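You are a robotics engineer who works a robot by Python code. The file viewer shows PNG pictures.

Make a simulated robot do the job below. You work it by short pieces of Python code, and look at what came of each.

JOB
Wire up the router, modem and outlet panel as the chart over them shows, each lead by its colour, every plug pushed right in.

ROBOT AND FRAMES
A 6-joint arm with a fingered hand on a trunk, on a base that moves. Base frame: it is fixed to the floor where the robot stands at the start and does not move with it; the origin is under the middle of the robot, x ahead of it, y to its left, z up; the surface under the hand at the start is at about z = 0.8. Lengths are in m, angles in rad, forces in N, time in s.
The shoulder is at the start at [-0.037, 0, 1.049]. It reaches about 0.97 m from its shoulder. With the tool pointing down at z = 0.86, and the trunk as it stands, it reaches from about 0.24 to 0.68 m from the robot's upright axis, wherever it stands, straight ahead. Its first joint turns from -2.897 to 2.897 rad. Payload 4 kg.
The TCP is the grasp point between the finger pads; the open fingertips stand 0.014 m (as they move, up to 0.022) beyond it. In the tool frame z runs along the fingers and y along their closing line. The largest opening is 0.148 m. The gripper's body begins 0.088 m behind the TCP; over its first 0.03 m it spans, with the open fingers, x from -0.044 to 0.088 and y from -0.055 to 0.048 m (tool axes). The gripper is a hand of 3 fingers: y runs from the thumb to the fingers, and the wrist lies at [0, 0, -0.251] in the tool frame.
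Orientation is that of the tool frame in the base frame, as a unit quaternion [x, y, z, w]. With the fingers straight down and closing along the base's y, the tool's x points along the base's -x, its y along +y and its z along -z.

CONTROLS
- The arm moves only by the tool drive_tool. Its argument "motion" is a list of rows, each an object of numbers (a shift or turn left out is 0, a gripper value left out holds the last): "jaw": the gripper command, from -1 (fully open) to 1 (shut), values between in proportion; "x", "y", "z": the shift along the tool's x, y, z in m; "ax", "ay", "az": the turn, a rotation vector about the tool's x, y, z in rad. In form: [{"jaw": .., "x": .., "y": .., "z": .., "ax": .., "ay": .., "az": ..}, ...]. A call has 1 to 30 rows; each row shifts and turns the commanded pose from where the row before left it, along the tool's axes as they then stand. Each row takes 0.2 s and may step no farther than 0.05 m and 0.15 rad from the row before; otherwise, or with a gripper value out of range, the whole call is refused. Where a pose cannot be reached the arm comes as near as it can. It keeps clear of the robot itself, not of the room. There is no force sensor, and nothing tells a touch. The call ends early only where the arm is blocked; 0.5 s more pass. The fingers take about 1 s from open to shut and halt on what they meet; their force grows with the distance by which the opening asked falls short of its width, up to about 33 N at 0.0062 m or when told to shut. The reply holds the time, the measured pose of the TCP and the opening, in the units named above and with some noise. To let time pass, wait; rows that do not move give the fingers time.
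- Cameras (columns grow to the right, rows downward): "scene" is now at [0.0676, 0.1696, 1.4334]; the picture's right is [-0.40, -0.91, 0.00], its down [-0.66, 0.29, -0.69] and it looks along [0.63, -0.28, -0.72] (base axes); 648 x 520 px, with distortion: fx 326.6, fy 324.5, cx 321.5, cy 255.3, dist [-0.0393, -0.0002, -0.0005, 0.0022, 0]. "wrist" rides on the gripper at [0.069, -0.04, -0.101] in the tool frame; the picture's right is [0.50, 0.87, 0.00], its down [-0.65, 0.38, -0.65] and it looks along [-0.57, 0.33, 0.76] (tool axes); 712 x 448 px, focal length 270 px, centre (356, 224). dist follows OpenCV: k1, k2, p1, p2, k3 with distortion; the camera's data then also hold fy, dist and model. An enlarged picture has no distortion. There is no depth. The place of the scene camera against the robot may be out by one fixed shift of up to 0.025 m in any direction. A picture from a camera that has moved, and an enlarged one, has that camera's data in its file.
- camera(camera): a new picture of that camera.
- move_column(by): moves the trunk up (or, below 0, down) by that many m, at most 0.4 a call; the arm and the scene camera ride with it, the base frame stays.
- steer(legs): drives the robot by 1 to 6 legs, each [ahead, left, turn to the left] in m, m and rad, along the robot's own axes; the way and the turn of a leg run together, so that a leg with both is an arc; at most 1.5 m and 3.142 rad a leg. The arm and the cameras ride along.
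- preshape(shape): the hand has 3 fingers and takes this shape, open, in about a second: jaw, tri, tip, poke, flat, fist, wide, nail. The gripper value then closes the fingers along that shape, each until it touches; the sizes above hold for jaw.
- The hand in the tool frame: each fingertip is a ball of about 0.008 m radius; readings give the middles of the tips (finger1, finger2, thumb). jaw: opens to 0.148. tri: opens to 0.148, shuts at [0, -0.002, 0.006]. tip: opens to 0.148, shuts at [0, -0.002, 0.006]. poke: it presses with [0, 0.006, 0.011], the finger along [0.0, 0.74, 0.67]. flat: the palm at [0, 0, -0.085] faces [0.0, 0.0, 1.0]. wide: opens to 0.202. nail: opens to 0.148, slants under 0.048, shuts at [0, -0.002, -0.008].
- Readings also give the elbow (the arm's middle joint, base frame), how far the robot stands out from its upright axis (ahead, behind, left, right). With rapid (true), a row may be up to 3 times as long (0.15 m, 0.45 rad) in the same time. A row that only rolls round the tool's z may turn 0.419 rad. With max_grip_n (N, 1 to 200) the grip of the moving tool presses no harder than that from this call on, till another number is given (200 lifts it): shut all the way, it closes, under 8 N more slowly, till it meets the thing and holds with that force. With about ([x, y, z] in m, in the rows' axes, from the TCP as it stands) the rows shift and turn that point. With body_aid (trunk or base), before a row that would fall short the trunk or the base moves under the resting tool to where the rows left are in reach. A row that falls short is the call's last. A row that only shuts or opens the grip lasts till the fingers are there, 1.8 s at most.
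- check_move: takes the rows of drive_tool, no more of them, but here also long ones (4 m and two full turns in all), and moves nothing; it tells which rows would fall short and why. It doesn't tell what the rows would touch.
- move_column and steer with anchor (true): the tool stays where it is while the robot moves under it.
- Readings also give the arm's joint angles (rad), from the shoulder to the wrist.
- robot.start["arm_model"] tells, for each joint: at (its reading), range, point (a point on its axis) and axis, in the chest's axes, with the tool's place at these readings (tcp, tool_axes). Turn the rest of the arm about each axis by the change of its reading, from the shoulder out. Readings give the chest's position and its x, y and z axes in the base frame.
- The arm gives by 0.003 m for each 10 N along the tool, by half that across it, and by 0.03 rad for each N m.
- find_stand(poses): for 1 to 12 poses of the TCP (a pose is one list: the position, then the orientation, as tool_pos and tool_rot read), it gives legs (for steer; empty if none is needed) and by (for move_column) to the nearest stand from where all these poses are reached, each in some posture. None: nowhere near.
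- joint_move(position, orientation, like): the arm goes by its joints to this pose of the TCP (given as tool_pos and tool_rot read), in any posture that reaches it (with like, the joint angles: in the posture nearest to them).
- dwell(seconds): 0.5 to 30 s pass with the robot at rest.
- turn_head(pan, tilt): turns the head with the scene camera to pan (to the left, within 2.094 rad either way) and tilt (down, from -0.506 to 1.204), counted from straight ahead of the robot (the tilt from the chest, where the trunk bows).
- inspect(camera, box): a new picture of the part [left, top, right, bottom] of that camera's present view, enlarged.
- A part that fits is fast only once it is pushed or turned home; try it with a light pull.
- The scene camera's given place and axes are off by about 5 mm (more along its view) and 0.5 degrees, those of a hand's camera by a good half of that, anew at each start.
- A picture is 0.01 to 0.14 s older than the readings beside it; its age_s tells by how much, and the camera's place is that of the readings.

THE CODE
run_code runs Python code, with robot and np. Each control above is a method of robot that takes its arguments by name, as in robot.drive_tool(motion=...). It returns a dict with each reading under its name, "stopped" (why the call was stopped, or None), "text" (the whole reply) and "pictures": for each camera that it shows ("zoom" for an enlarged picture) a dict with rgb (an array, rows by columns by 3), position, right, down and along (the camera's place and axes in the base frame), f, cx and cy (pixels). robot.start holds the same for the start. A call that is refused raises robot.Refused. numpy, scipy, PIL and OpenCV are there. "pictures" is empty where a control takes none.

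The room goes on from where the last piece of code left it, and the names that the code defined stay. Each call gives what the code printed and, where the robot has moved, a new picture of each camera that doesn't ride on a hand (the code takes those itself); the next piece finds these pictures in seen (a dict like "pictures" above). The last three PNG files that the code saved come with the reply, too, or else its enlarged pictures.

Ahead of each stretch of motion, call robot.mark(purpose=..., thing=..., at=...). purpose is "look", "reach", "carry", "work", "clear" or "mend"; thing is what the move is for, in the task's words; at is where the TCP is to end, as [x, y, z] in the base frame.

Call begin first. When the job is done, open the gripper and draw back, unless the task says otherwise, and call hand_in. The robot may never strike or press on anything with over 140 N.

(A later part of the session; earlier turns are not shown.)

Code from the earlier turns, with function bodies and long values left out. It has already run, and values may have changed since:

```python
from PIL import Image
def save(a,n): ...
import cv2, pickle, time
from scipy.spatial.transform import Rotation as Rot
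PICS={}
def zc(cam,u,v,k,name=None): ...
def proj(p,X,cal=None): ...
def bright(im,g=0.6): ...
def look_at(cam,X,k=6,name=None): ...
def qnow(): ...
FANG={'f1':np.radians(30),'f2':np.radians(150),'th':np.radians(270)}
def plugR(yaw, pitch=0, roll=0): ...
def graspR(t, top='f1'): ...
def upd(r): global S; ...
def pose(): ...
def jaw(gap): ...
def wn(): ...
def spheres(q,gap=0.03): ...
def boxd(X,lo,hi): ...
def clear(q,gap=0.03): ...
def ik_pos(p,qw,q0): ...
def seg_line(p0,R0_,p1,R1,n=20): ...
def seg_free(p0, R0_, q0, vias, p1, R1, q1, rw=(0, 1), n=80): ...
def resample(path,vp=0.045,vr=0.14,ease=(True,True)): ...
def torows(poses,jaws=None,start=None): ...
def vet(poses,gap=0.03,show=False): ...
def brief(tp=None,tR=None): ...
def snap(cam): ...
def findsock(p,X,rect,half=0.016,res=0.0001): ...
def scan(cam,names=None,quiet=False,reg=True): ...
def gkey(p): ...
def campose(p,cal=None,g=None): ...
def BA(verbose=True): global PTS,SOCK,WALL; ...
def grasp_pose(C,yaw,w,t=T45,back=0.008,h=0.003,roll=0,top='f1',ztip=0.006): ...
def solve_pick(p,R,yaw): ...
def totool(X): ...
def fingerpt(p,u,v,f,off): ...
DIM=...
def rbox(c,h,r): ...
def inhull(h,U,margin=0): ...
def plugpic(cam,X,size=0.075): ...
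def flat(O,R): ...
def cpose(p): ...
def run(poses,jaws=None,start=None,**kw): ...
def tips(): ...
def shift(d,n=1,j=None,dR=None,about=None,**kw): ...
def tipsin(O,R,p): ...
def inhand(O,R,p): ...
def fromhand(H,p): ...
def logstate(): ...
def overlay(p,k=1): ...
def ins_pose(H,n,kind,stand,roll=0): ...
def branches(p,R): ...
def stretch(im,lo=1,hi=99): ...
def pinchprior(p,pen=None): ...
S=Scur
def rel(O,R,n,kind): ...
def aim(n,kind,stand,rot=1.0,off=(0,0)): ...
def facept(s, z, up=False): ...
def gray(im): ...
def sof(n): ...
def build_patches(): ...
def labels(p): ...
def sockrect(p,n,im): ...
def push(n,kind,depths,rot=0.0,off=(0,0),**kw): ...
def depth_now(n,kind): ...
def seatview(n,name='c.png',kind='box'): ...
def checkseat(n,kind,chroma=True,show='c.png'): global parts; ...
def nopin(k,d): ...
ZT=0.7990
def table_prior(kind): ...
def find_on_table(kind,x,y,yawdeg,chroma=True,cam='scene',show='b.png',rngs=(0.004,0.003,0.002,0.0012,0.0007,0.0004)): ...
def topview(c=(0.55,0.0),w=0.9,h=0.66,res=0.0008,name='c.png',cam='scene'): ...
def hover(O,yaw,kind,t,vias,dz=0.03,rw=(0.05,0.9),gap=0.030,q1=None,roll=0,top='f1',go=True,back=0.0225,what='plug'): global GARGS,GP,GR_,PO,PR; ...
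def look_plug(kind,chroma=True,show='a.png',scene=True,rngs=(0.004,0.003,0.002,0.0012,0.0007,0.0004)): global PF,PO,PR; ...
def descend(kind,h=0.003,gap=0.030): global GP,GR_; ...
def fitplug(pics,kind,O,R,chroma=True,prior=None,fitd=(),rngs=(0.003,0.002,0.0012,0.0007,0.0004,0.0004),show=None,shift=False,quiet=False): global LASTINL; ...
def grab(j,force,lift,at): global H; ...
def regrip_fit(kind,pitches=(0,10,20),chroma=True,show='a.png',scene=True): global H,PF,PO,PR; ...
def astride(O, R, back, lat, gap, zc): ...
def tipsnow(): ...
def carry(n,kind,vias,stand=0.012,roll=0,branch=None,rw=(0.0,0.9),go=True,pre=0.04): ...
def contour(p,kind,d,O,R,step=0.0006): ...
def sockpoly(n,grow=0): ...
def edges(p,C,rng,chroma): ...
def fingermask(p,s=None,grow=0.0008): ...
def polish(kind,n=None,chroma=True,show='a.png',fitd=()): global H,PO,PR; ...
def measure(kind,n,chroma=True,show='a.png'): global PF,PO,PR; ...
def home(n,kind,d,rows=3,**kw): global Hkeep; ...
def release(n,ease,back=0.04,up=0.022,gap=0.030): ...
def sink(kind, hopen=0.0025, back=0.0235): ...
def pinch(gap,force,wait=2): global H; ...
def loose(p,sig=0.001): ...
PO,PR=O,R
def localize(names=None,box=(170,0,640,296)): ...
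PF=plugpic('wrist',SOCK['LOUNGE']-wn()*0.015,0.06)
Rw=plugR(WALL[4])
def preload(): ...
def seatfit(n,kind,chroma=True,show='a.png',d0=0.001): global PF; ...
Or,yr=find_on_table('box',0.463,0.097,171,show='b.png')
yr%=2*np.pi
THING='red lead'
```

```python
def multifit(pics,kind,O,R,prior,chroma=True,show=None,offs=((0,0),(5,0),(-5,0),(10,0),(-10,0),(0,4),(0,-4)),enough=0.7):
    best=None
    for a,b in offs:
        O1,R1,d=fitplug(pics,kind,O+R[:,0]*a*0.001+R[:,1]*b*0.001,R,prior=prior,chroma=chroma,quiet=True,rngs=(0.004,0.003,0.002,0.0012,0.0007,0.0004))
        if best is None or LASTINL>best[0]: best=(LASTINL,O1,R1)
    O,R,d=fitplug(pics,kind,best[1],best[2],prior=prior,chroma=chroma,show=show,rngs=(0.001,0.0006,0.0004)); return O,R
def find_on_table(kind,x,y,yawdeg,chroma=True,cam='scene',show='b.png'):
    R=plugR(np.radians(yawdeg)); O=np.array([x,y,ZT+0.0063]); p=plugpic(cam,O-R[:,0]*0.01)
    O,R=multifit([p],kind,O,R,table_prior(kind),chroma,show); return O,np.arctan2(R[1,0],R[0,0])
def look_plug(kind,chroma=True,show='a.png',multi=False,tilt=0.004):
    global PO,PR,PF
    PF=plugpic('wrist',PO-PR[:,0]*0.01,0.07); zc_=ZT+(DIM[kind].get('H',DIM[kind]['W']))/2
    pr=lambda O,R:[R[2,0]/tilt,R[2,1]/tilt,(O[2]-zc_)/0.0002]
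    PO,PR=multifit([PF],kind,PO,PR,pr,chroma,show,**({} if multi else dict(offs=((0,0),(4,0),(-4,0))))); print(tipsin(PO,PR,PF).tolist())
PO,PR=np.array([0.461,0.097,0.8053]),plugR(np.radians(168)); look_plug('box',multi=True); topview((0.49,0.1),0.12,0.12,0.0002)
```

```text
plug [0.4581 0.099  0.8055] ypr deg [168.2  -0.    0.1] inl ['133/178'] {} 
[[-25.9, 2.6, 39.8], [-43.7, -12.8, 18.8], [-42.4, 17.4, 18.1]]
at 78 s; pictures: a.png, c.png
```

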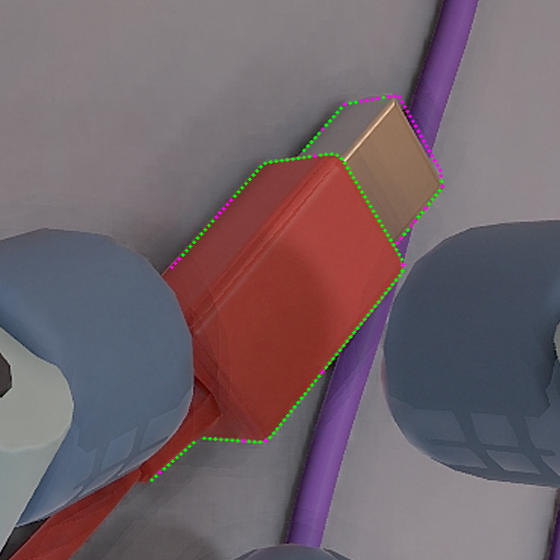

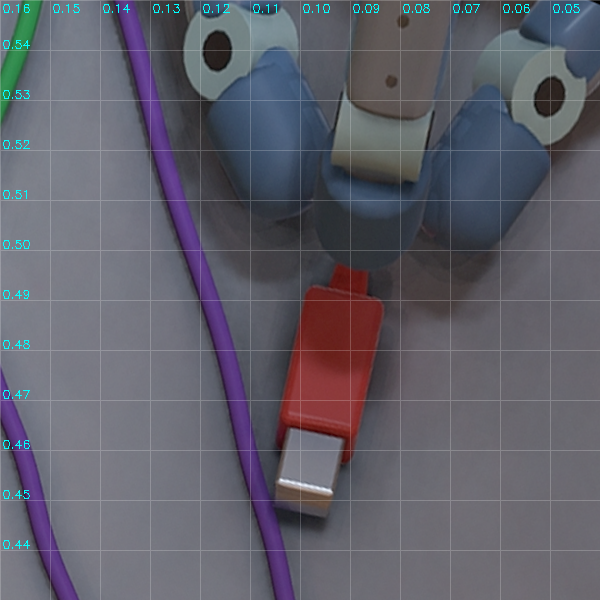

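```python
Rp=plugR(np.arctan2(PR[1,0],PR[0,0])); p1,R1=astride(PO,Rp,0.0375,0.0,0.0205,ZT+0.0105); st=cpose(PF)
robot.mark(purpose='work',thing='red lead, slide the plug clear of the purple cord',at=(p1+Rp[:,1]*0.017).tolist())
run([(p1+[0,0,0.005],R1),(p1,R1),(p1+Rp[:,1]*0.008,R1),(p1+Rp[:,1]*0.017,R1)],start=st); print(tips())
PO=PO+Rp[:,1]*0.008; PR=plugR(np.radians(160)); topview((0.49,0.09),0.12,0.12,0.0002); look_plug('box',multi=True)
```

```text
t 79.7 pos [0.4904 0.0758 0.8204] gap 0.0205 q [-0.05  1.    1.03  0.2   1.78 -1.87] stopped None | err mm [0.3 0.8 0.1] rot [-0.0022 -0.0039 -0.0019]
(array([0.0178, 0.0176, 0.0182]), [0.0061, 0.0059, 0.0072])
plug [0.4598 0.0964 0.8053] ypr deg [153.6   0.    0. ] inl ['58/78'] {} 
[[-22.2, 10.0, 25.6], [-35.8, -9.4, 4.7], [-42.1, 20.2, 4.1]]
at 80 s; pictures: scene, c.png, a.png
```

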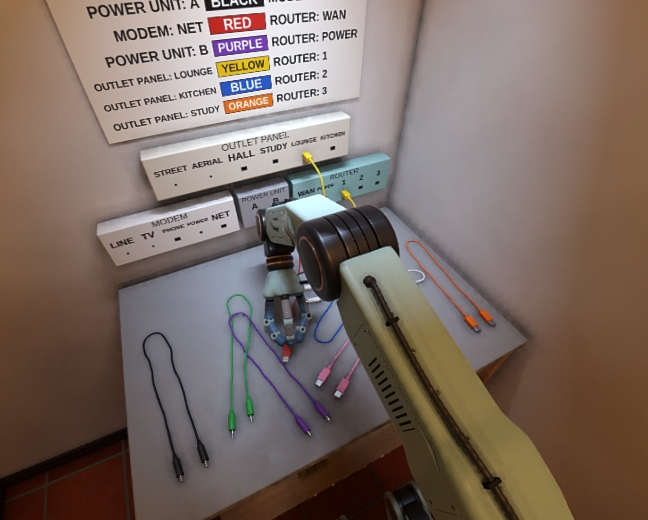

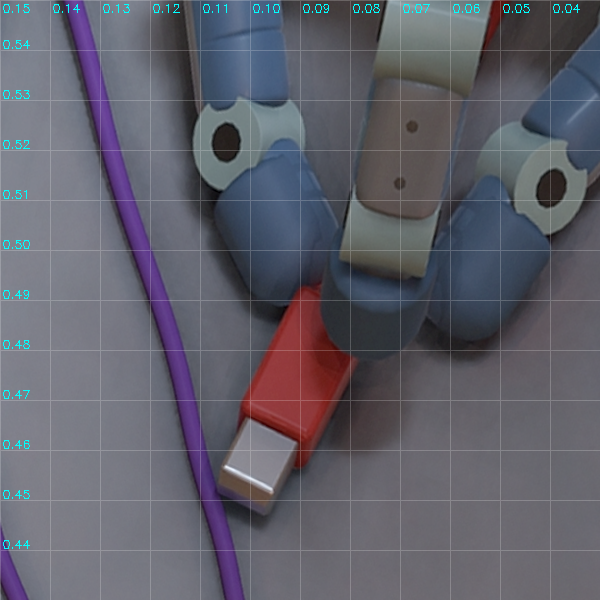

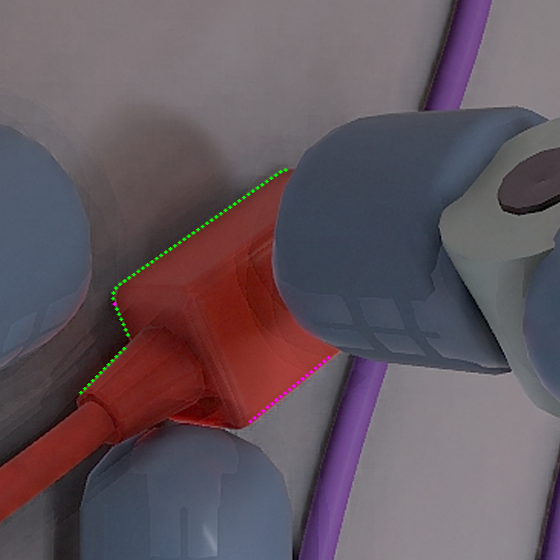

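```python
def astride_pose(kind,gap,hopen,back=0.0235):
    yaw=np.arctan2(PR[1,0],PR[0,0]); Rp=plugR(yaw,0,GARGS['roll']); R1=Rp@graspR(GARGS['t'],GARGS['top'])
    rf=gap/2+0.0075; e=np.array([np.cos(FANG[GARGS['top']]),np.sin(FANG[GARGS['top']]),0]); rc=(DIM[kind]['W']/2+0.008)/0.866
    P=PO-Rp[:,0]*(back+0.5*(rf-rc)*np.cos(GARGS['t']))+Rp[:,2]*hopen; return P-R1@(-0.5*rf*e+[0,0,0.0057]),R1
def sink(kind,hopen=0.002,back=0.0235,gap=0.029):
    p1,R1=astride_pose(kind,gap,hopen,back); run([(p1+[0,0,0.004],R1),(p1,R1)],start=cpose(PF)); print(tips())
p1,R1=astride_pose('box',0.029,0.002); st=cpose(PF); w=Rot.from_matrix(st[1].T@R1).as_rotvec(); Rm=st[1]@Rot.from_rotvec(w*0.5).as_matrix()
robot.mark(purpose='reach',thing='red lead, second plug',at=p1.tolist())
run([(p1-PR[:,0]*0.014+PR[:,1]*0.002+[0,0,0.006],Rm),(p1-PR[:,0]*0.009+[0,0,0.005],R1),(p1+[0,0,0.003],R1),(p1,R1)],[jaw(0.029),None,None,None],start=st); print(tips()); look_plug('box',multi=True)
```

```text
t 80.9 pos [0.4787 0.0865 0.8204] gap 0.0291 q [ 0.    0.92  1.2   0.35  1.66 -1.75] stopped None | err mm [-0.8 -0.1  1.1] rot [-0.004   0.0076  0.0007]
(array([0.0225, 0.0222, 0.0212]), [0.0061, 0.006, 0.0054])
plug [0.4597 0.0968 0.8056] ypr deg [153.8   0.    0. ] inl ['128/184'] {} 
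[[-3.5, 1.4, 29.4], [-25.2, -17.5, 3.4], [-25.1, 20.0, 4.5]]
at 81 s; pictures: scene, a.png
```

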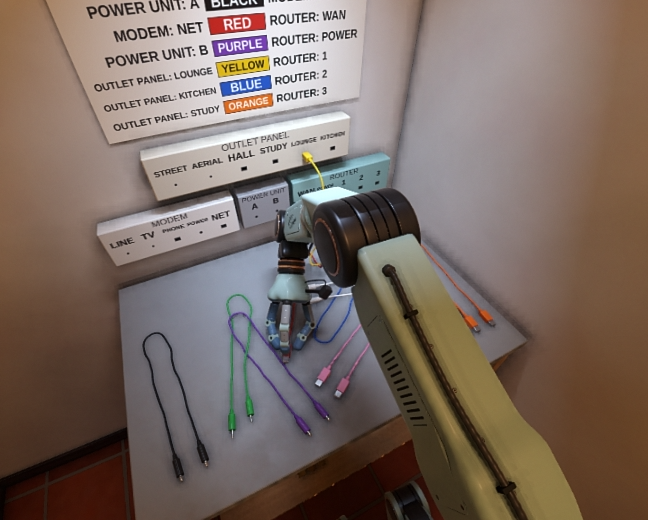

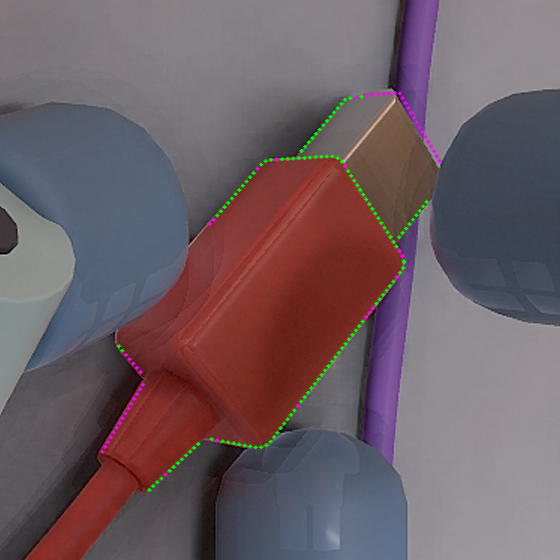

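```python
upd(robot.drive_tool(motion=shift([0,0,-0.0025]-PR[:,1]*0.0007,1))); brief(); print(tips(),preload()); look_plug('box',show=None)
pinch(0.0135,13); regrip_fit('box',pitches=(0,),show='a.png'); print(tipsnow())
```

```text
t 81.5 pos [0.4793 0.0849 0.8203] gap 0.0295 q [-0.    0.93  1.19  0.35  1.66 -1.75] stopped None
(array([0.0225, 0.0221, 0.0212]), [0.0061, 0.0047, 0.0054]) [ 0.0007  0.0027 -0.0033]
plug [0.4592 0.096  0.8056] ypr deg [153.8  -0.    0. ] inl ['107/182'] {} 
[[-3.4, 1.1, 28.8], [-25.7, -18.1, 4.2], [-25.1, 19.8, 4.0]]
t 82.6 pos [0.4805 0.0857 0.817 ] gap 0.0174 q [-0.    0.93  1.19  0.35  1.66 -1.75] stopped None
(array([0.0048, 0.0154, 0.0143]), [0.0008, 0.0048, 0.0043])
plug [0.4572 0.099  0.8019] ypr deg [153.3   2.   -6. ] inl ['40/119', '7/112'] {} [[-0.0, -0.0], [-1.0, -0.1]]
[[-22.3, -0.6, 17.5], [-25.3, -13.5, 5.5], [-26.8, 13.6, 7.5]]
([0.006, 0.0161, 0.0121], array([0.001 , 0.0059, 0.0049]))
at 83 s; pictures: scene, a.png
```

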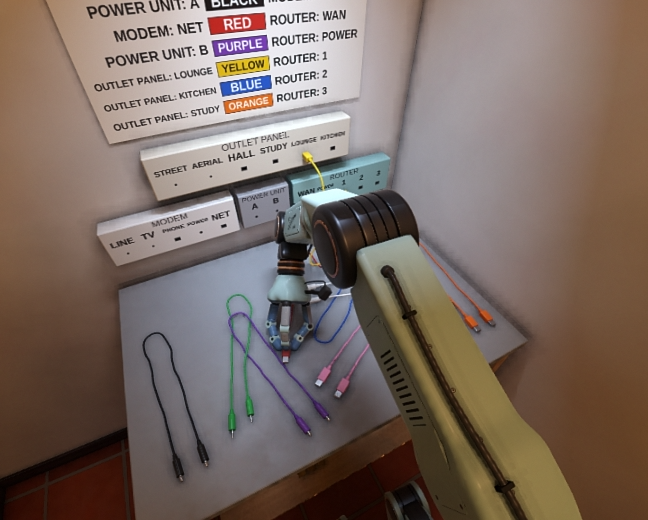

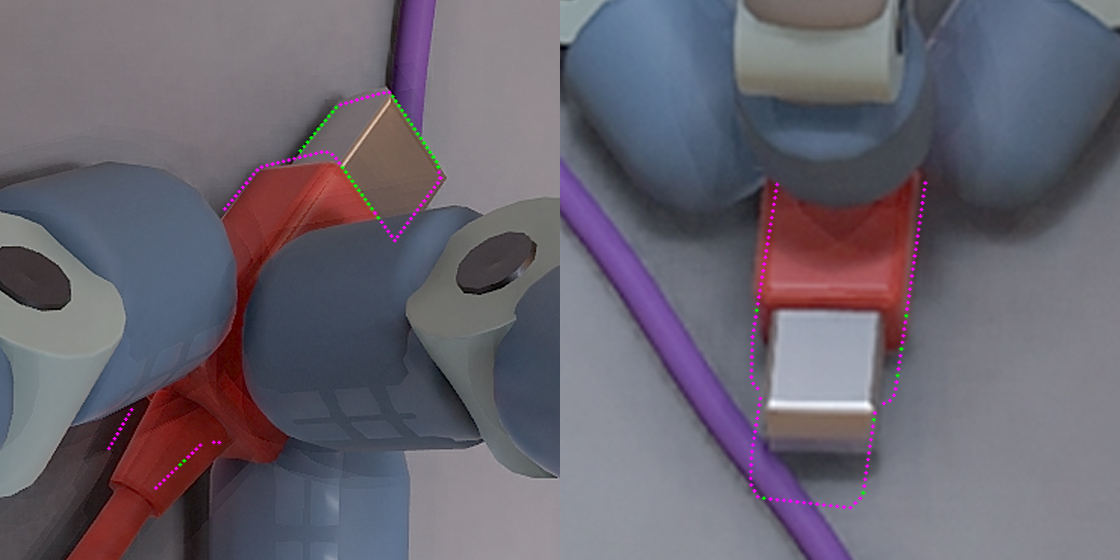

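```python
PO,PR=np.array([0.4592,0.096,0.8056]),plugR(np.radians(153.8)); look_plug('box',show=None,multi=True,tilt=0.05); H=inhand(PO,PR,PF)
robot.mark(purpose='carry',thing='red lead, second plug',at=(SOCK['NET']-wn()*0.05).tolist())
p,R=pose(); run([(p+[0,0,0.010],R),(p+[0,0,0.03],R)]); print(tips()); regrip_fit('box',pitches=(0,8,16),show='b.png'); print(tipsnow())
for q1 in branches(*ins_pose(H,'NET','box',0.012)): print(q1)
```

```text
plug [0.459  0.0966 0.8053] ypr deg [155.1   3.   -1.8] inl ['89/128'] {} 
[[-19.8, 0.0, 13.8], [-23.0, -13.6, 2.7], [-23.7, 13.6, 2.7]]
t 83.5 pos [0.4795 0.0878 0.8469] gap 0.0162 q [-0.    0.87  1.21  0.35  1.69 -1.74] stopped None | err mm [-1.   2.1 -0.1] rot [-0.0003 -0.0027  0.004 ]
(array([0.0055, 0.0147, 0.0133]), [0.0003, 0.0047, 0.0047])
plug [0.4582 0.0987 0.8334] ypr deg [154.5   4.4  -2.3] inl ['83/120', '31/107'] {} [[-0.0, -0.0], [-0.9, -0.3]]
[[-20.3, 0.4, 15.5], [-23.4, -12.7, 3.2], [-23.5, 12.4, 3.6]]
([0.0047, 0.0141, 0.0144], array([0.0008, 0.0048, 0.0049]))
[-0.2341  0.5311  1.6843 -2.488   0.2522 -2.6238]
[-0.2338  0.5311  1.6844  0.6524 -0.2519  0.5189]
at 83 s; pictures: scene, b.png
```

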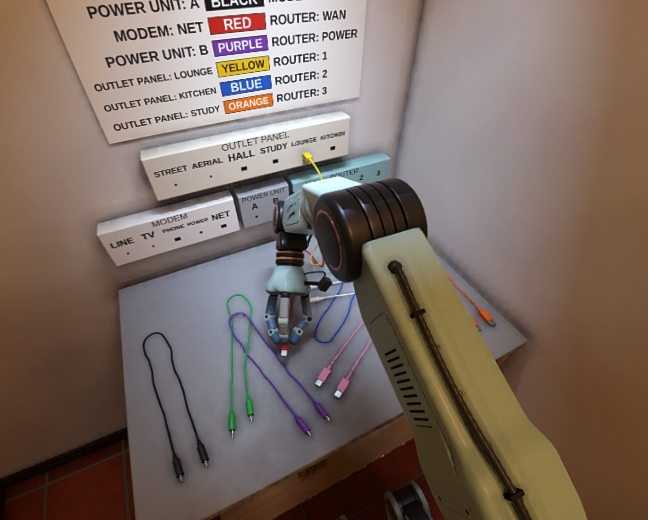

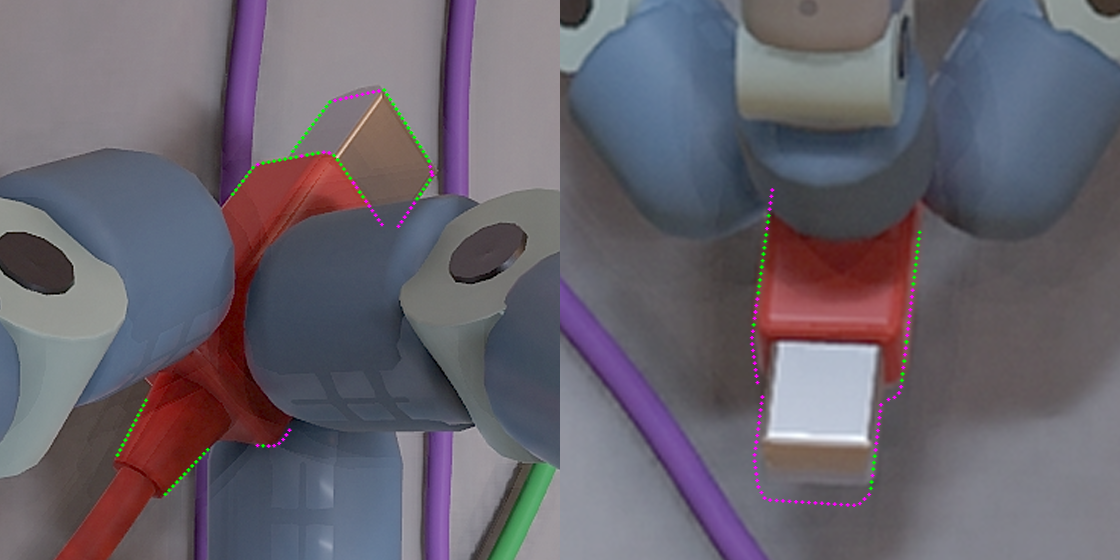

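```python
poses=carry('NET','box',[[0.50,0.10,0.93],[0.62,0.13,1.0]],branch=-1,go=False,stand=0.010); print(robot.check_move(motion=torows(poses)[:30])['text'])
carry('NET','box',[[0.50,0.10,0.93],[0.62,0.13,1.0]],branch=-1,stand=0.010); localize(); regrip_fit('box',pitches=(0,6,12,-6),scene=False,show=None); polish('box','NET'); print(tipsin(PO,PR,PF).tolist())
save(bright(snap('wrist')['rgb']),'b.png')
```

```text
rows 24 maxdq 0.14 ikerr 0.0000 limit 0.35 q_end [-0.23  0.54  1.68  0.66 -0.25  0.51] {'table': (0.041, 'tip', 0), 'wall': (0.07, 'tip', 23), 'right': (0.338, 'wrist', 0), 'low': (0.025, 'tip', 23), 'up': (0.065, 'kn', 23)}
every row is in reach
fingertips at the last pose, as now bent (base frame): [[0.749, 0.136, 0.94], [0.747, 0.122, 0.928], [0.745, 0.148, 0.929]]
rows 24 maxdq 0.14 ikerr 0.0000 limit 0.35 q_end [-0.23  0.54  1.68  0.66 -0.25  0.51] {'table': (0.041, 'tip', 0), 'wall': (0.07, 'tip', 23), 'right': (0.338, 'wrist', 0), 'low': (0.025, 'tip', 23), 'up': (0.065, 'kn', 23)}
t 88.8 pos [0.7468 0.1369 0.936 ] gap 0.0162 q [-0.23  0.54  1.68  0.63 -0.26  0.54] stopped None | err mm [ 1.2  0.2 -0. ] rot [ 0.0019 -0.0043 -0.0014]
reading-cam base [ 1.5 -0.6  1.4] tool [1.4 1.6 0.4] rot [ 1.2 -0.2 -2.3]
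(array([0.0069, 0.0167, 0.015 ]), [0.0022, 0.0063, 0.0049])
loc ['MPOW', 'NET'] 13 [ 0.  0.  0. -0. -0. -0.] rms mm 1.46
plug [0.7691 0.1388 0.925 ] ypr deg [ 4.7 -7.5  0.2] inl ['83/128'] {} 
[[-16.2, 0.6, 16.2], [-23.7, -13.8, 2.2], [-23.5, 14.0, 4.2]]
plug [0.7691 0.1388 0.925 ] ypr deg [ 4.7 -7.6  0.3] inl ['85/128'] {} 
tip vs NET (in,left,up) mm [-10.23   1.65   1.82] ypr [ 1.4 -7.6  0.3]
[[-16.2, 0.6, 16.3], [-23.7, -13.7, 2.3], [-23.5, 14.0, 4.2]]
at 90 s; pictures: scene, a.png, b.png
```

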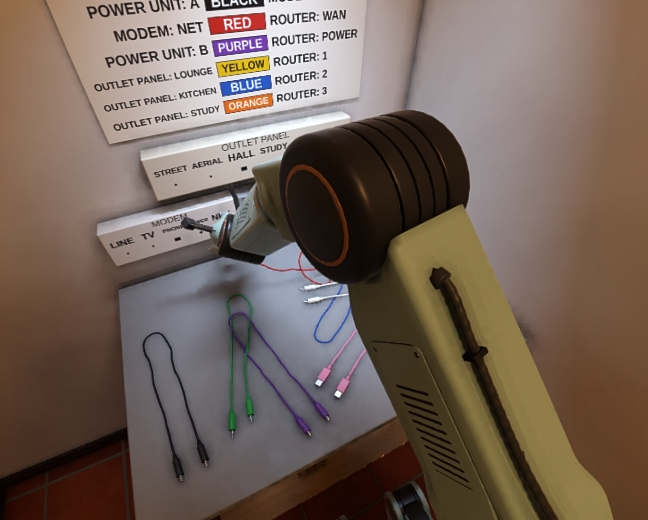

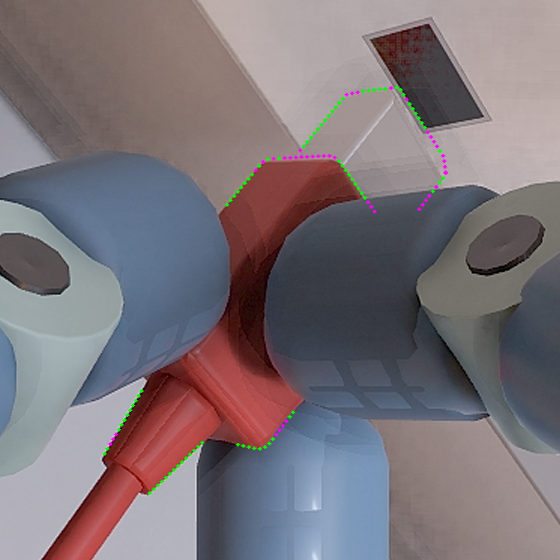

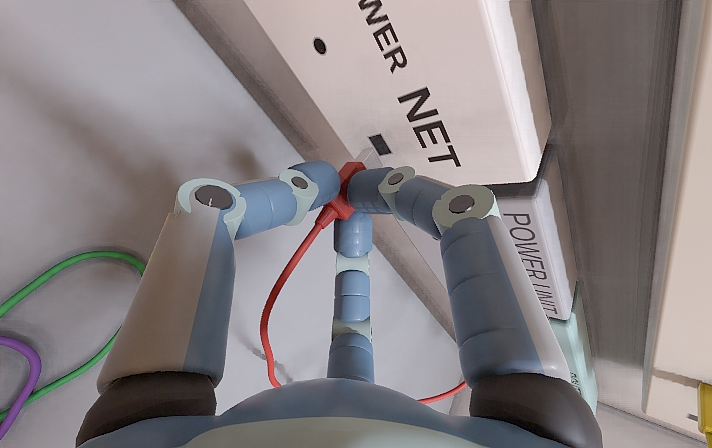

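```python
REF={}
def fixpose(p):
    c=p['cam']; keys=('position','right','down','along')
    if c in REF and np.linalg.norm(REF[c]['position']-p['position'])<0.004 and np.linalg.norm(REF[c]['along']-p['along'])<0.01: p.update(REF[c])
    else: REF[c]={k:p[k] for k in keys}
    return p
def upd(r):
    global S
    S={k:v for k,v in r.items() if k!='pictures'}; REF.clear(); return r
def snap(cam):
    p=dict(robot.camera(camera=cam)['pictures'][cam]);p['cam']=cam; return fixpose(p)
def zoom(cam,box,name=None):
    p=dict(robot.inspect(camera=cam,box=[int(round(b)) for b in box])['pictures']['zoom']); p['cam']=cam; fixpose(p)
    if name: PICS[name]=p
    return p
def look_at(cam,X,k=6,name=None): return zc(cam,*proj(snap(cam),X),k,name)
measure('box','NET'); print(tipsin(PO,PR,PF).tolist(),tipsnow()); seatview('NET')
```

```text
loc ['MPOW', 'NET'] 13 [ 0.56 -1.2   1.25  0.47 -0.32  0.15] rms mm 0.10
plug [0.7698 0.1373 0.9255] ypr deg [ 3.5 -5.4  3.2] inl ['80/126'] {} 
tip vs NET (in,left,up) mm [-9.61 -0.13  1.91] ypr [ 0.2 -5.4  3.2]
[[-16.8, 1.4, 16.3], [-23.5, -13.7, 2.7], [-23.9, 14.1, 3.3]] ([0.0065, 0.0181, 0.0141], array([0.0004, 0.005 , 0.0039]))
at 90 s; pictures: scene, a.png, c.png
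```

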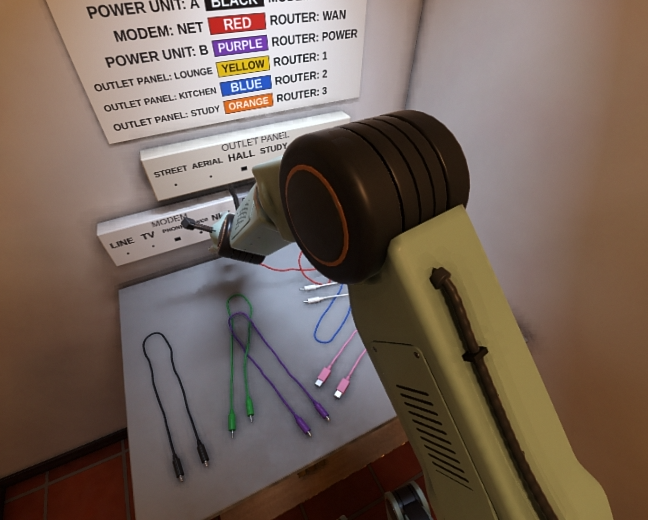

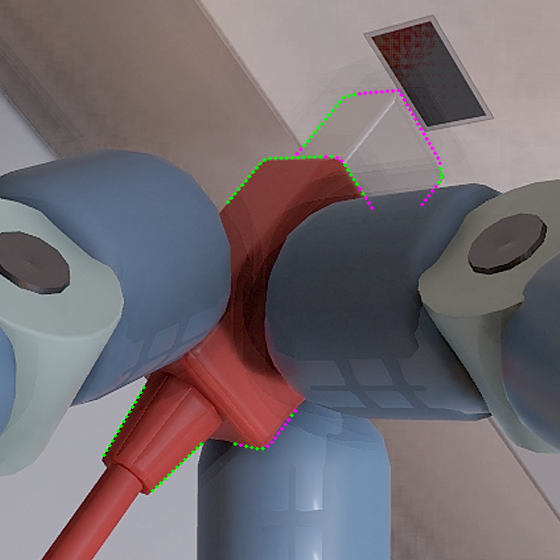

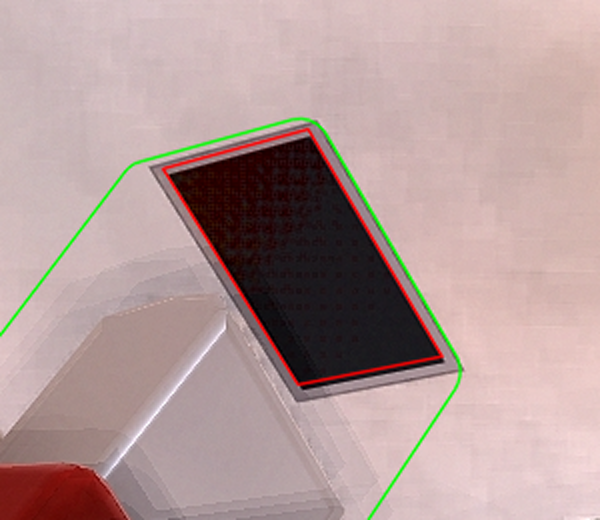

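```python
def lineup(n,kind,stand=0.003,rot=0.9,chroma=True,rows=2,off=(0,0)):
    st,tg=aim(n,kind,stand,rot,off); ang=Rot.from_matrix(st[1].T@tg[1]).magnitude(); rows=max(rows,int(np.ceil(ang/0.09)))
    robot.mark(purpose='work',thing=THING+', plug into '+n,at=(tg[0]+wn()*(stand+DIM[kind]['l'])).tolist())
    run(seg_line(*st,*tg,rows)[1:],start=st); print(tips()); e=measure(kind,n,chroma); seatview(n,kind=kind); print(tipsin(PO,PR,PF).tolist()); return e
PR=PR@plugR(0,np.radians(-0.7),np.radians(-1.5))
lineup('NET','box')
```

```text
t 90.8 pos [0.754  0.1365 0.937 ] gap 0.0162 q [-0.24  0.55  1.57  1.46 -0.17 -0.3 ] stopped None | err mm [ 0.6 -0.9 -0.2] rot [-0.0002 -0.0009 -0.0043]
(array([0.0076, 0.0167, 0.015 ]), [0.0018, 0.0063, 0.0049])
loc ['MPOW', 'A'] 11 [-1.34 -1.15  0.05  0.58 -0.07  0.37] rms mm 0.07
plug [0.7764 0.1378 0.926 ] ypr deg [2.6 0.8 1.9] inl ['90/126'] {} 
tip vs NET (in,left,up) mm [-2.97 -0.27  0.95] ypr [-0.7  0.8  1.9]
[[-16.9, 1.5, 16.9], [-23.3, -13.8, 2.5], [-24.0, 14.0, 3.0]]
at 91 s; pictures: scene, a.png, c.png
```

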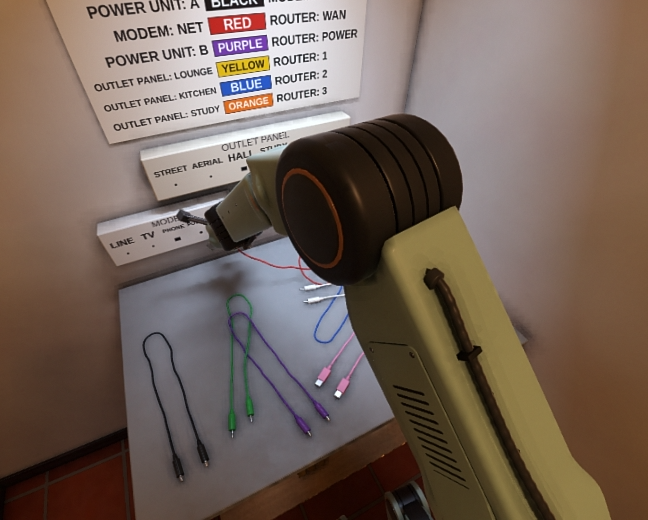

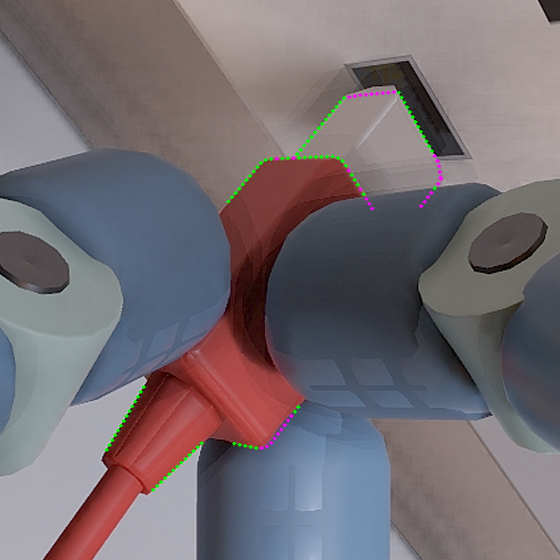

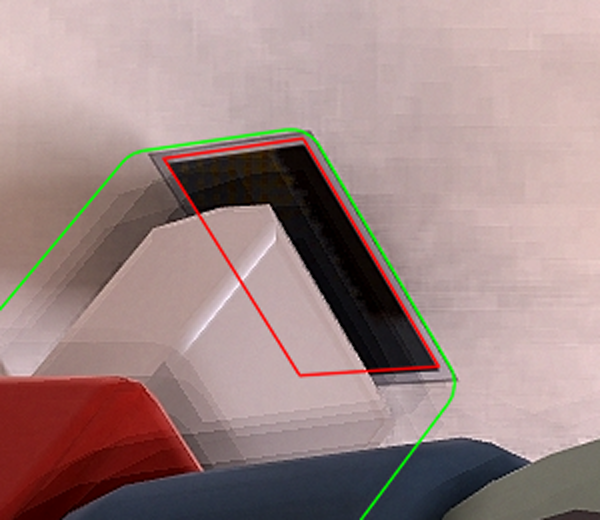

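```python
def insert(n,kind,chroma=True,first=0.0055,pre=0.0065,off=(0,0),rot=0.5,piv=0):
    global H,PO,PR
    L=DIM[kind]['l']; push(n,kind,[-0.002,0.0015,first],rot=rot,off=off); print(tips()); e=measure(kind,n,chroma); a=seatview(n,None,kind)
    if e[0]<0.0015 or np.abs(e[1:]).max()>0.0016:
        print('NOT ENTERED'); save(a,'c.png'); return False
    d=L+pre-first; p,R=pose(); Pm=p+R@np.mean(S['fingertips'][1:],0); left=plugR(WALL[4])[:,1]; poses=[]
    for f in (0.4,0.75,1):
        dR=Rot.from_rotvec(-left*np.radians(piv)*f*f).as_matrix(); poses.append((Pm+wn()*d*f+dR@(p-Pm),dR@R))
    run(poses); print(tips(),'preload',preload()); localize(); save(np.hstack([a,seatview(n,None,kind)]),'c.png'); return seatfit(n,kind,chroma,show='b.png')
insert('NET','box')
```

```text
t 91.8 pos [0.7603 0.1374 0.9379] gap 0.0165 q [-0.24  0.57  1.54  1.51 -0.17 -0.37] stopped None | err mm [-1.5 -0.8  0.5] rot [0.0024 0.0056 0.0008]
(array([0.0067, 0.016 , 0.015 ]), [0.0022, 0.006, 0.0049])
loc ['MPOW', 'A'] 9 [ 0.03 -2.19  1.26  0.48 -0.19  0.74] rms mm 0.09
plug [0.7827 0.1383 0.9248] ypr deg [2.1 1.9 2.8] inl ['67/89'] {} 
tip vs NET (in,left,up) mm [ 3.4  -0.27 -0.52] ypr [-1.2  1.9  2.8]
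t 92.9 pos [0.7713 0.1377 0.9378] gap 0.0157 q [-0.23  0.6   1.49  1.7  -0.17 -0.56] stopped None | err mm [-2.9 -0.5 -0.1] rot [0.0017 0.0005 0.0008]
(array([0.0018, 0.0153, 0.015 ]), [-0.0011, 0.0056, 0.0049]) preload [ 0.0041  0.0001 -0.0008]
loc ['MPOW', 'A'] 8 [-0.34  0.16  1.72  0.56 -0.19  1.32] rms mm 0.10
front face mm [ 0.07 -0.12 -0.33] ypr [ 2.3 -4.2  1.6] score 31
at 93 s; pictures: scene, a.png, c.png, b.png
```

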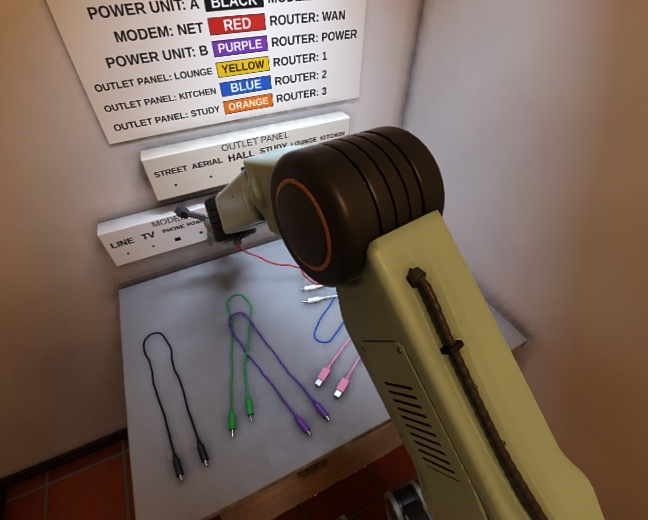

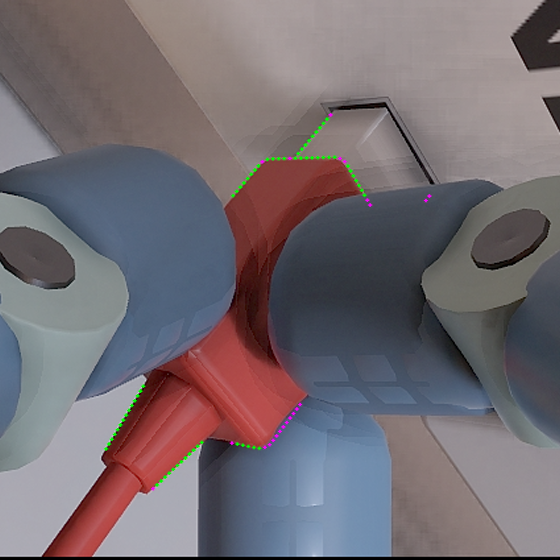

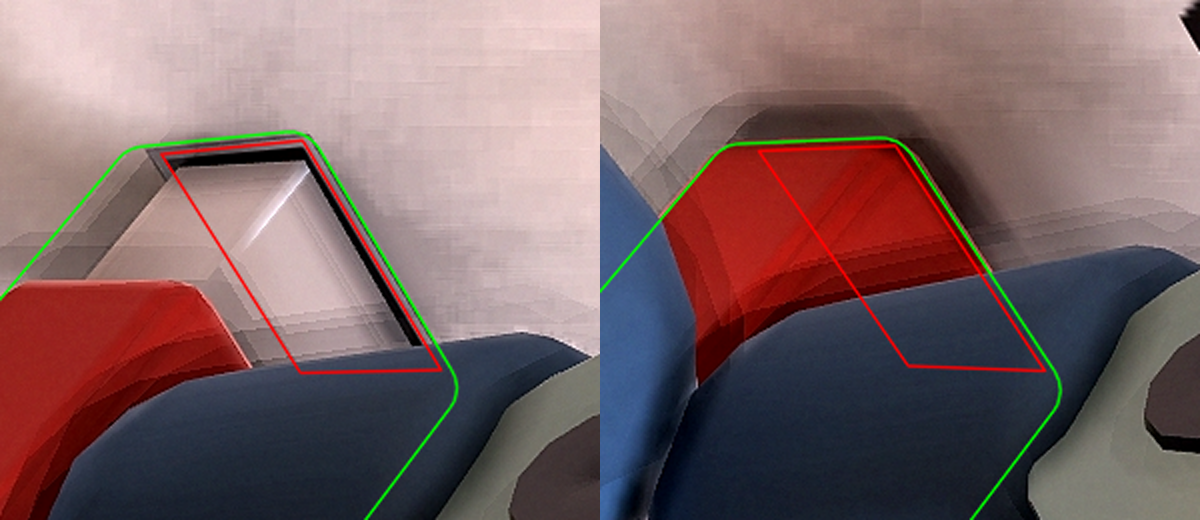

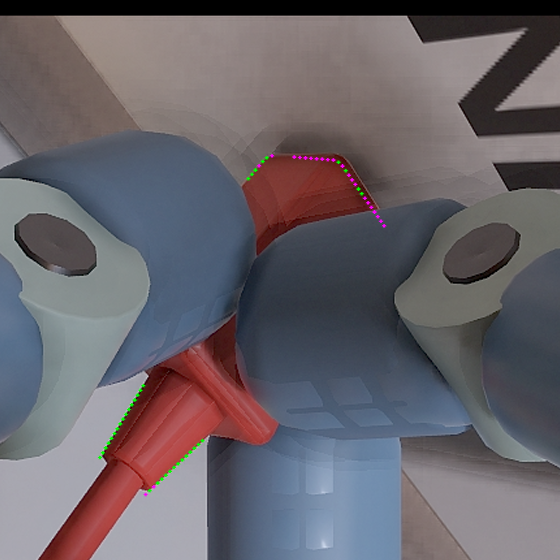

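```python
release('NET',0.0058,gap=0.026); z=checkseat('NET','box',show='a.png'); topview((0.55,0.05),0.8,0.6,0.0007)
```

```text
t 95.3 pos [0.7297 0.1352 0.9591] gap 0.0258 q [-0.25  0.47  1.67  1.38 -0.18 -0.24] stopped None
(array([0.02  , 0.0213, 0.021 ]), [0.0069, 0.0055, 0.0052])
loc ['MPOW', 'A', 'B', 'HALL', 'STUDY'] 13 [-0.13 -1.38  2.08  1.07  1.71  0.68] rms mm 0.12
plug [0.7921 0.1389 0.9251] ypr deg [3.3 0.4 0.6] inl ['130/156'] {} 
SEAT NET front face (in,left,up) mm [-0.1   0.05  0.26]
at 95 s; pictures: scene, a.png, c.png
```

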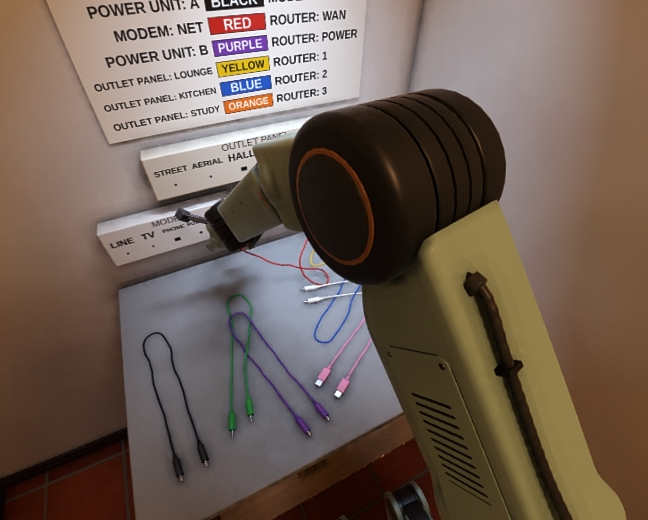

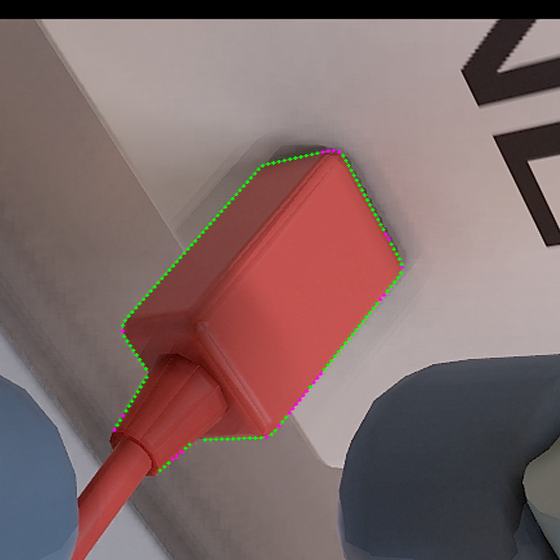

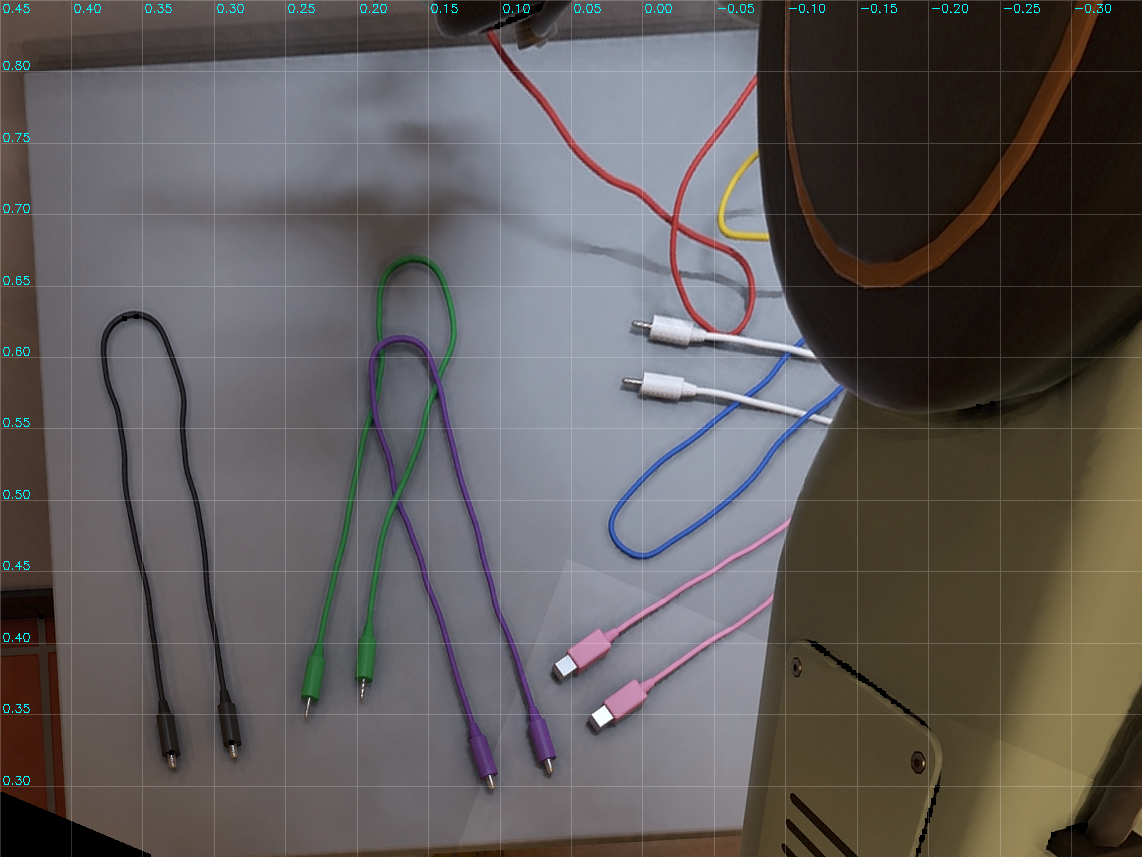

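```python
scan('scene',quiet=True)
DIM['barrel'].update(L=0.0276,W=0.013,l=0.0105,w=0.0055,b0=0.0043,b1=0.0029); DIM['jack'].update(L=0.0276,W=0.013,l=0.014,w=0.0035,b0=0.0043,b1=0.0029)
ims=[]
for kind,x,y,yw,ch in[('barrel',0.305,0.108,195,True),('barrel',0.316,0.068,196,True),('jack',0.358,0.232,172,True),('jack',0.372,0.195,176,True),('barrel',0.326,0.287,188,False),('barrel',0.318,0.331,188,False)]:
    O,yy=find_on_table(kind,x,y,yw,ch,show=None); p=plugpic('scene',O)
    fitplug([p],kind,O,plugR(yy),prior=table_prior(kind),chroma=ch,fitd=('L','W','l','w'),rngs=(0.001,0.001,0.001,0.0007,0.0005),show='t.png'); ims.append(cv2.resize(np.array(Image.open('t.png')),(400,400),interpolation=cv2.INTER_AREA))
import os; os.remove('t.png')
save(np.vstack([np.hstack(ims[:3]),np.hstack(ims[3:])]),'a.png')
```

```text
plug [0.3058 0.1077 0.8055] ypr deg [-161.9    0.    -0. ] inl ['59/172'] {} 
plug [0.3059 0.1077 0.8055] ypr deg [-162.1   -0.    -0. ] inl ['90/174'] {'L': 27.47, 'W': 12.57, 'l': 10.47, 'w': 5.37} 
plug [0.3188 0.0674 0.8055] ypr deg [-162.8    0.     0. ] inl ['61/169'] {} 
plug [0.3188 0.0674 0.8055] ypr deg [-163.   -0.   -0.] inl ['80/170'] {'L': 27.54, 'W': 12.61, 'l': 10.48, 'w': 5.37} 
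plug [0.3603 0.2325 0.8055] ypr deg [170.1   0.    0. ] inl ['58/184'] {} 
plug [0.3603 0.2329 0.8055] ypr deg [169.4  -0.    0. ] inl ['140/184'] {'L': 27.47, 'W': 12.47, 'l': 13.94, 'w': 3.35} 
plug [0.3736 0.1953 0.8055] ypr deg [174.4  -0.   -0. ] inl ['79/173'] {} 
plug [0.3735 0.1956 0.8055] ypr deg [173.4   0.   -0. ] inl ['82/176'] {'L': 27.46, 'W': 13.26, 'l': 13.73, 'w': 2.3} 
plug [0.3283 0.2871 0.8055] ypr deg [-171.4    0.     0. ] inl ['67/177'] {} 
plug [0.3282 0.2867 0.8055] ypr deg [-170.8    0.     0. ] inl ['129/177'] {'L': 27.9, 'W': 12.42, 'l': 10.5, 'w': 5.33} 
plug [0.3195 0.3352 0.8055] ypr deg [-171.   -0.    0.] inl ['53/183'] {} 
plug [0.3196 0.335  0.8055] ypr deg [-170.9    0.    -0. ] inl ['61/181'] {'L': 27.64, 'W': 12.6, 'l': 10.54, 'w': 6.07}
at 95 s; pictures: a.png
```

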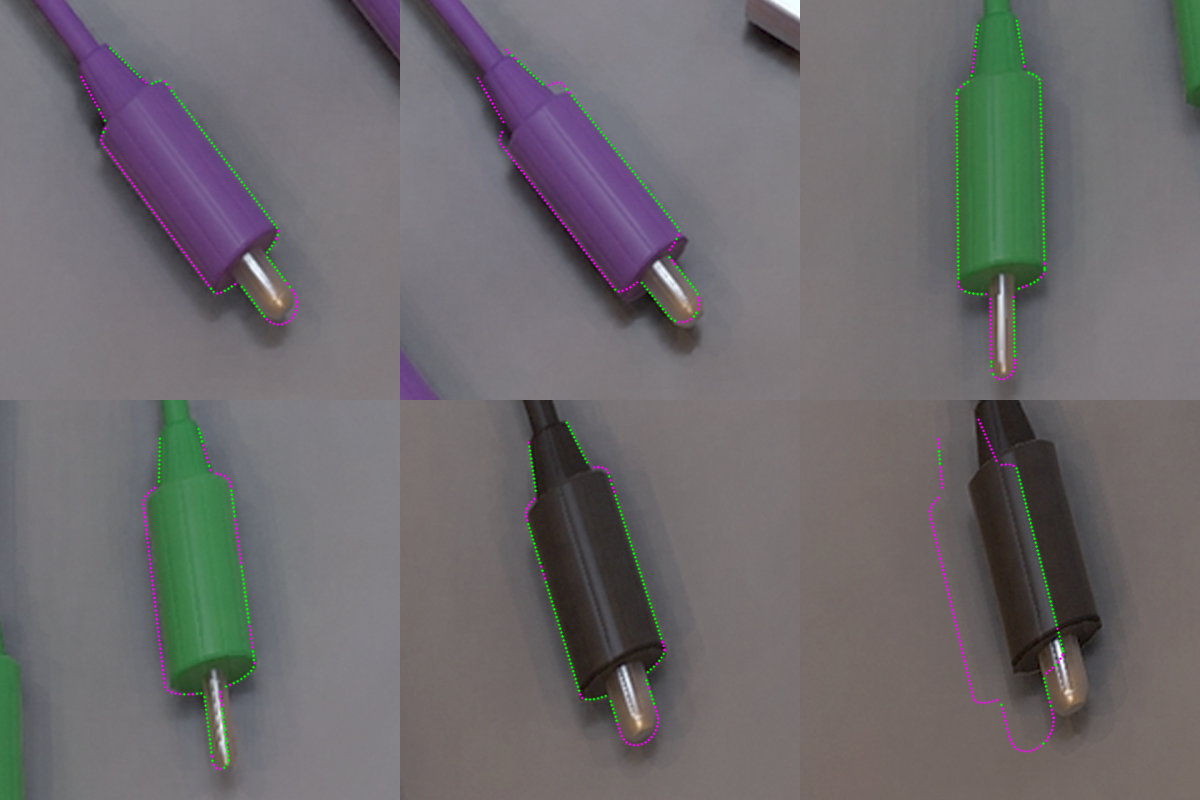

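```python
DIM['barrel'].update(L=0.0275,W=0.0124,l=0.0105,w=0.0054); DIM['jack'].update(L=0.0275,W=0.0124,l=0.014,w=0.0034)
Ob,yb=find_on_table('barrel',0.3282,0.2867,189,False,show='b.png'); yb%=2*np.pi
THING='black lead'
poses=hover(Ob,yb,'barrel',54,[[0.62,0.17,1.0],[0.42,0.28,0.93]],dz=0.011,gap=0.026,what='first plug',back=0.023,go=False); print(robot.check_move(motion=torows(poses)[:30])['text'])
hover(Ob,yb,'barrel',54,[[0.62,0.17,1.0],[0.42,0.28,0.93]],dz=0.011,gap=0.026,what='first plug',back=0.023); look_plug('barrel',False)
```

```text
plug [0.328  0.2867 0.8052] ypr deg [-170.8   -0.     0. ] inl ['125/173'] {} 
rows 28 maxdq 0.21 ikerr 0.0000 limit 0.32 q_end [-0.54  0.93  1.25  0.24  1.69 -1.77] {'table': (0.01, 'tip', 27), 'wall': (0.092, 'tip', 0), 'right': (0.402, 'fore', 9), 'low': (0.047, 'tip', 0), 'up': (0.071, 'tip', 0)}
every row is in reach
fingertips at the last pose, as now bent (base frame): [[0.334, 0.289, 0.842], [0.349, 0.309, 0.817], [0.355, 0.274, 0.817]]
rows 28 maxdq 0.21 ikerr 0.0000 limit 0.32 q_end [-0.54  0.93  1.25  0.24  1.69 -1.77] {'table': (0.01, 'tip', 27), 'wall': (0.092, 'tip', 0), 'right': (0.402, 'fore', 9), 'low': (0.047, 'tip', 0), 'up': (0.071, 'tip', 0)}
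t 101.4 pos [0.3503 0.2912 0.8298] gap 0.0259 q [-0.54  0.93  1.25  0.25  1.69 -1.76] stopped None | err mm [-0.5  0.9  0.4] rot [-0.0005  0.0052 -0.0015]
reading-cam base [0.6 0.2 1.7] tool [ 0.9  0.6 -1.5] rot [ 0.9  2.  -0.3]
plug [0.3266 0.2862 0.8052] ypr deg [-170.7    0.     0. ] inl ['92/132'] {} 
[[-6.4, -1.0, 35.1], [-25.6, -19.4, 10.9], [-25.6, 17.1, 11.2]]
at 101 s; pictures: scene, b.png, a.png
```

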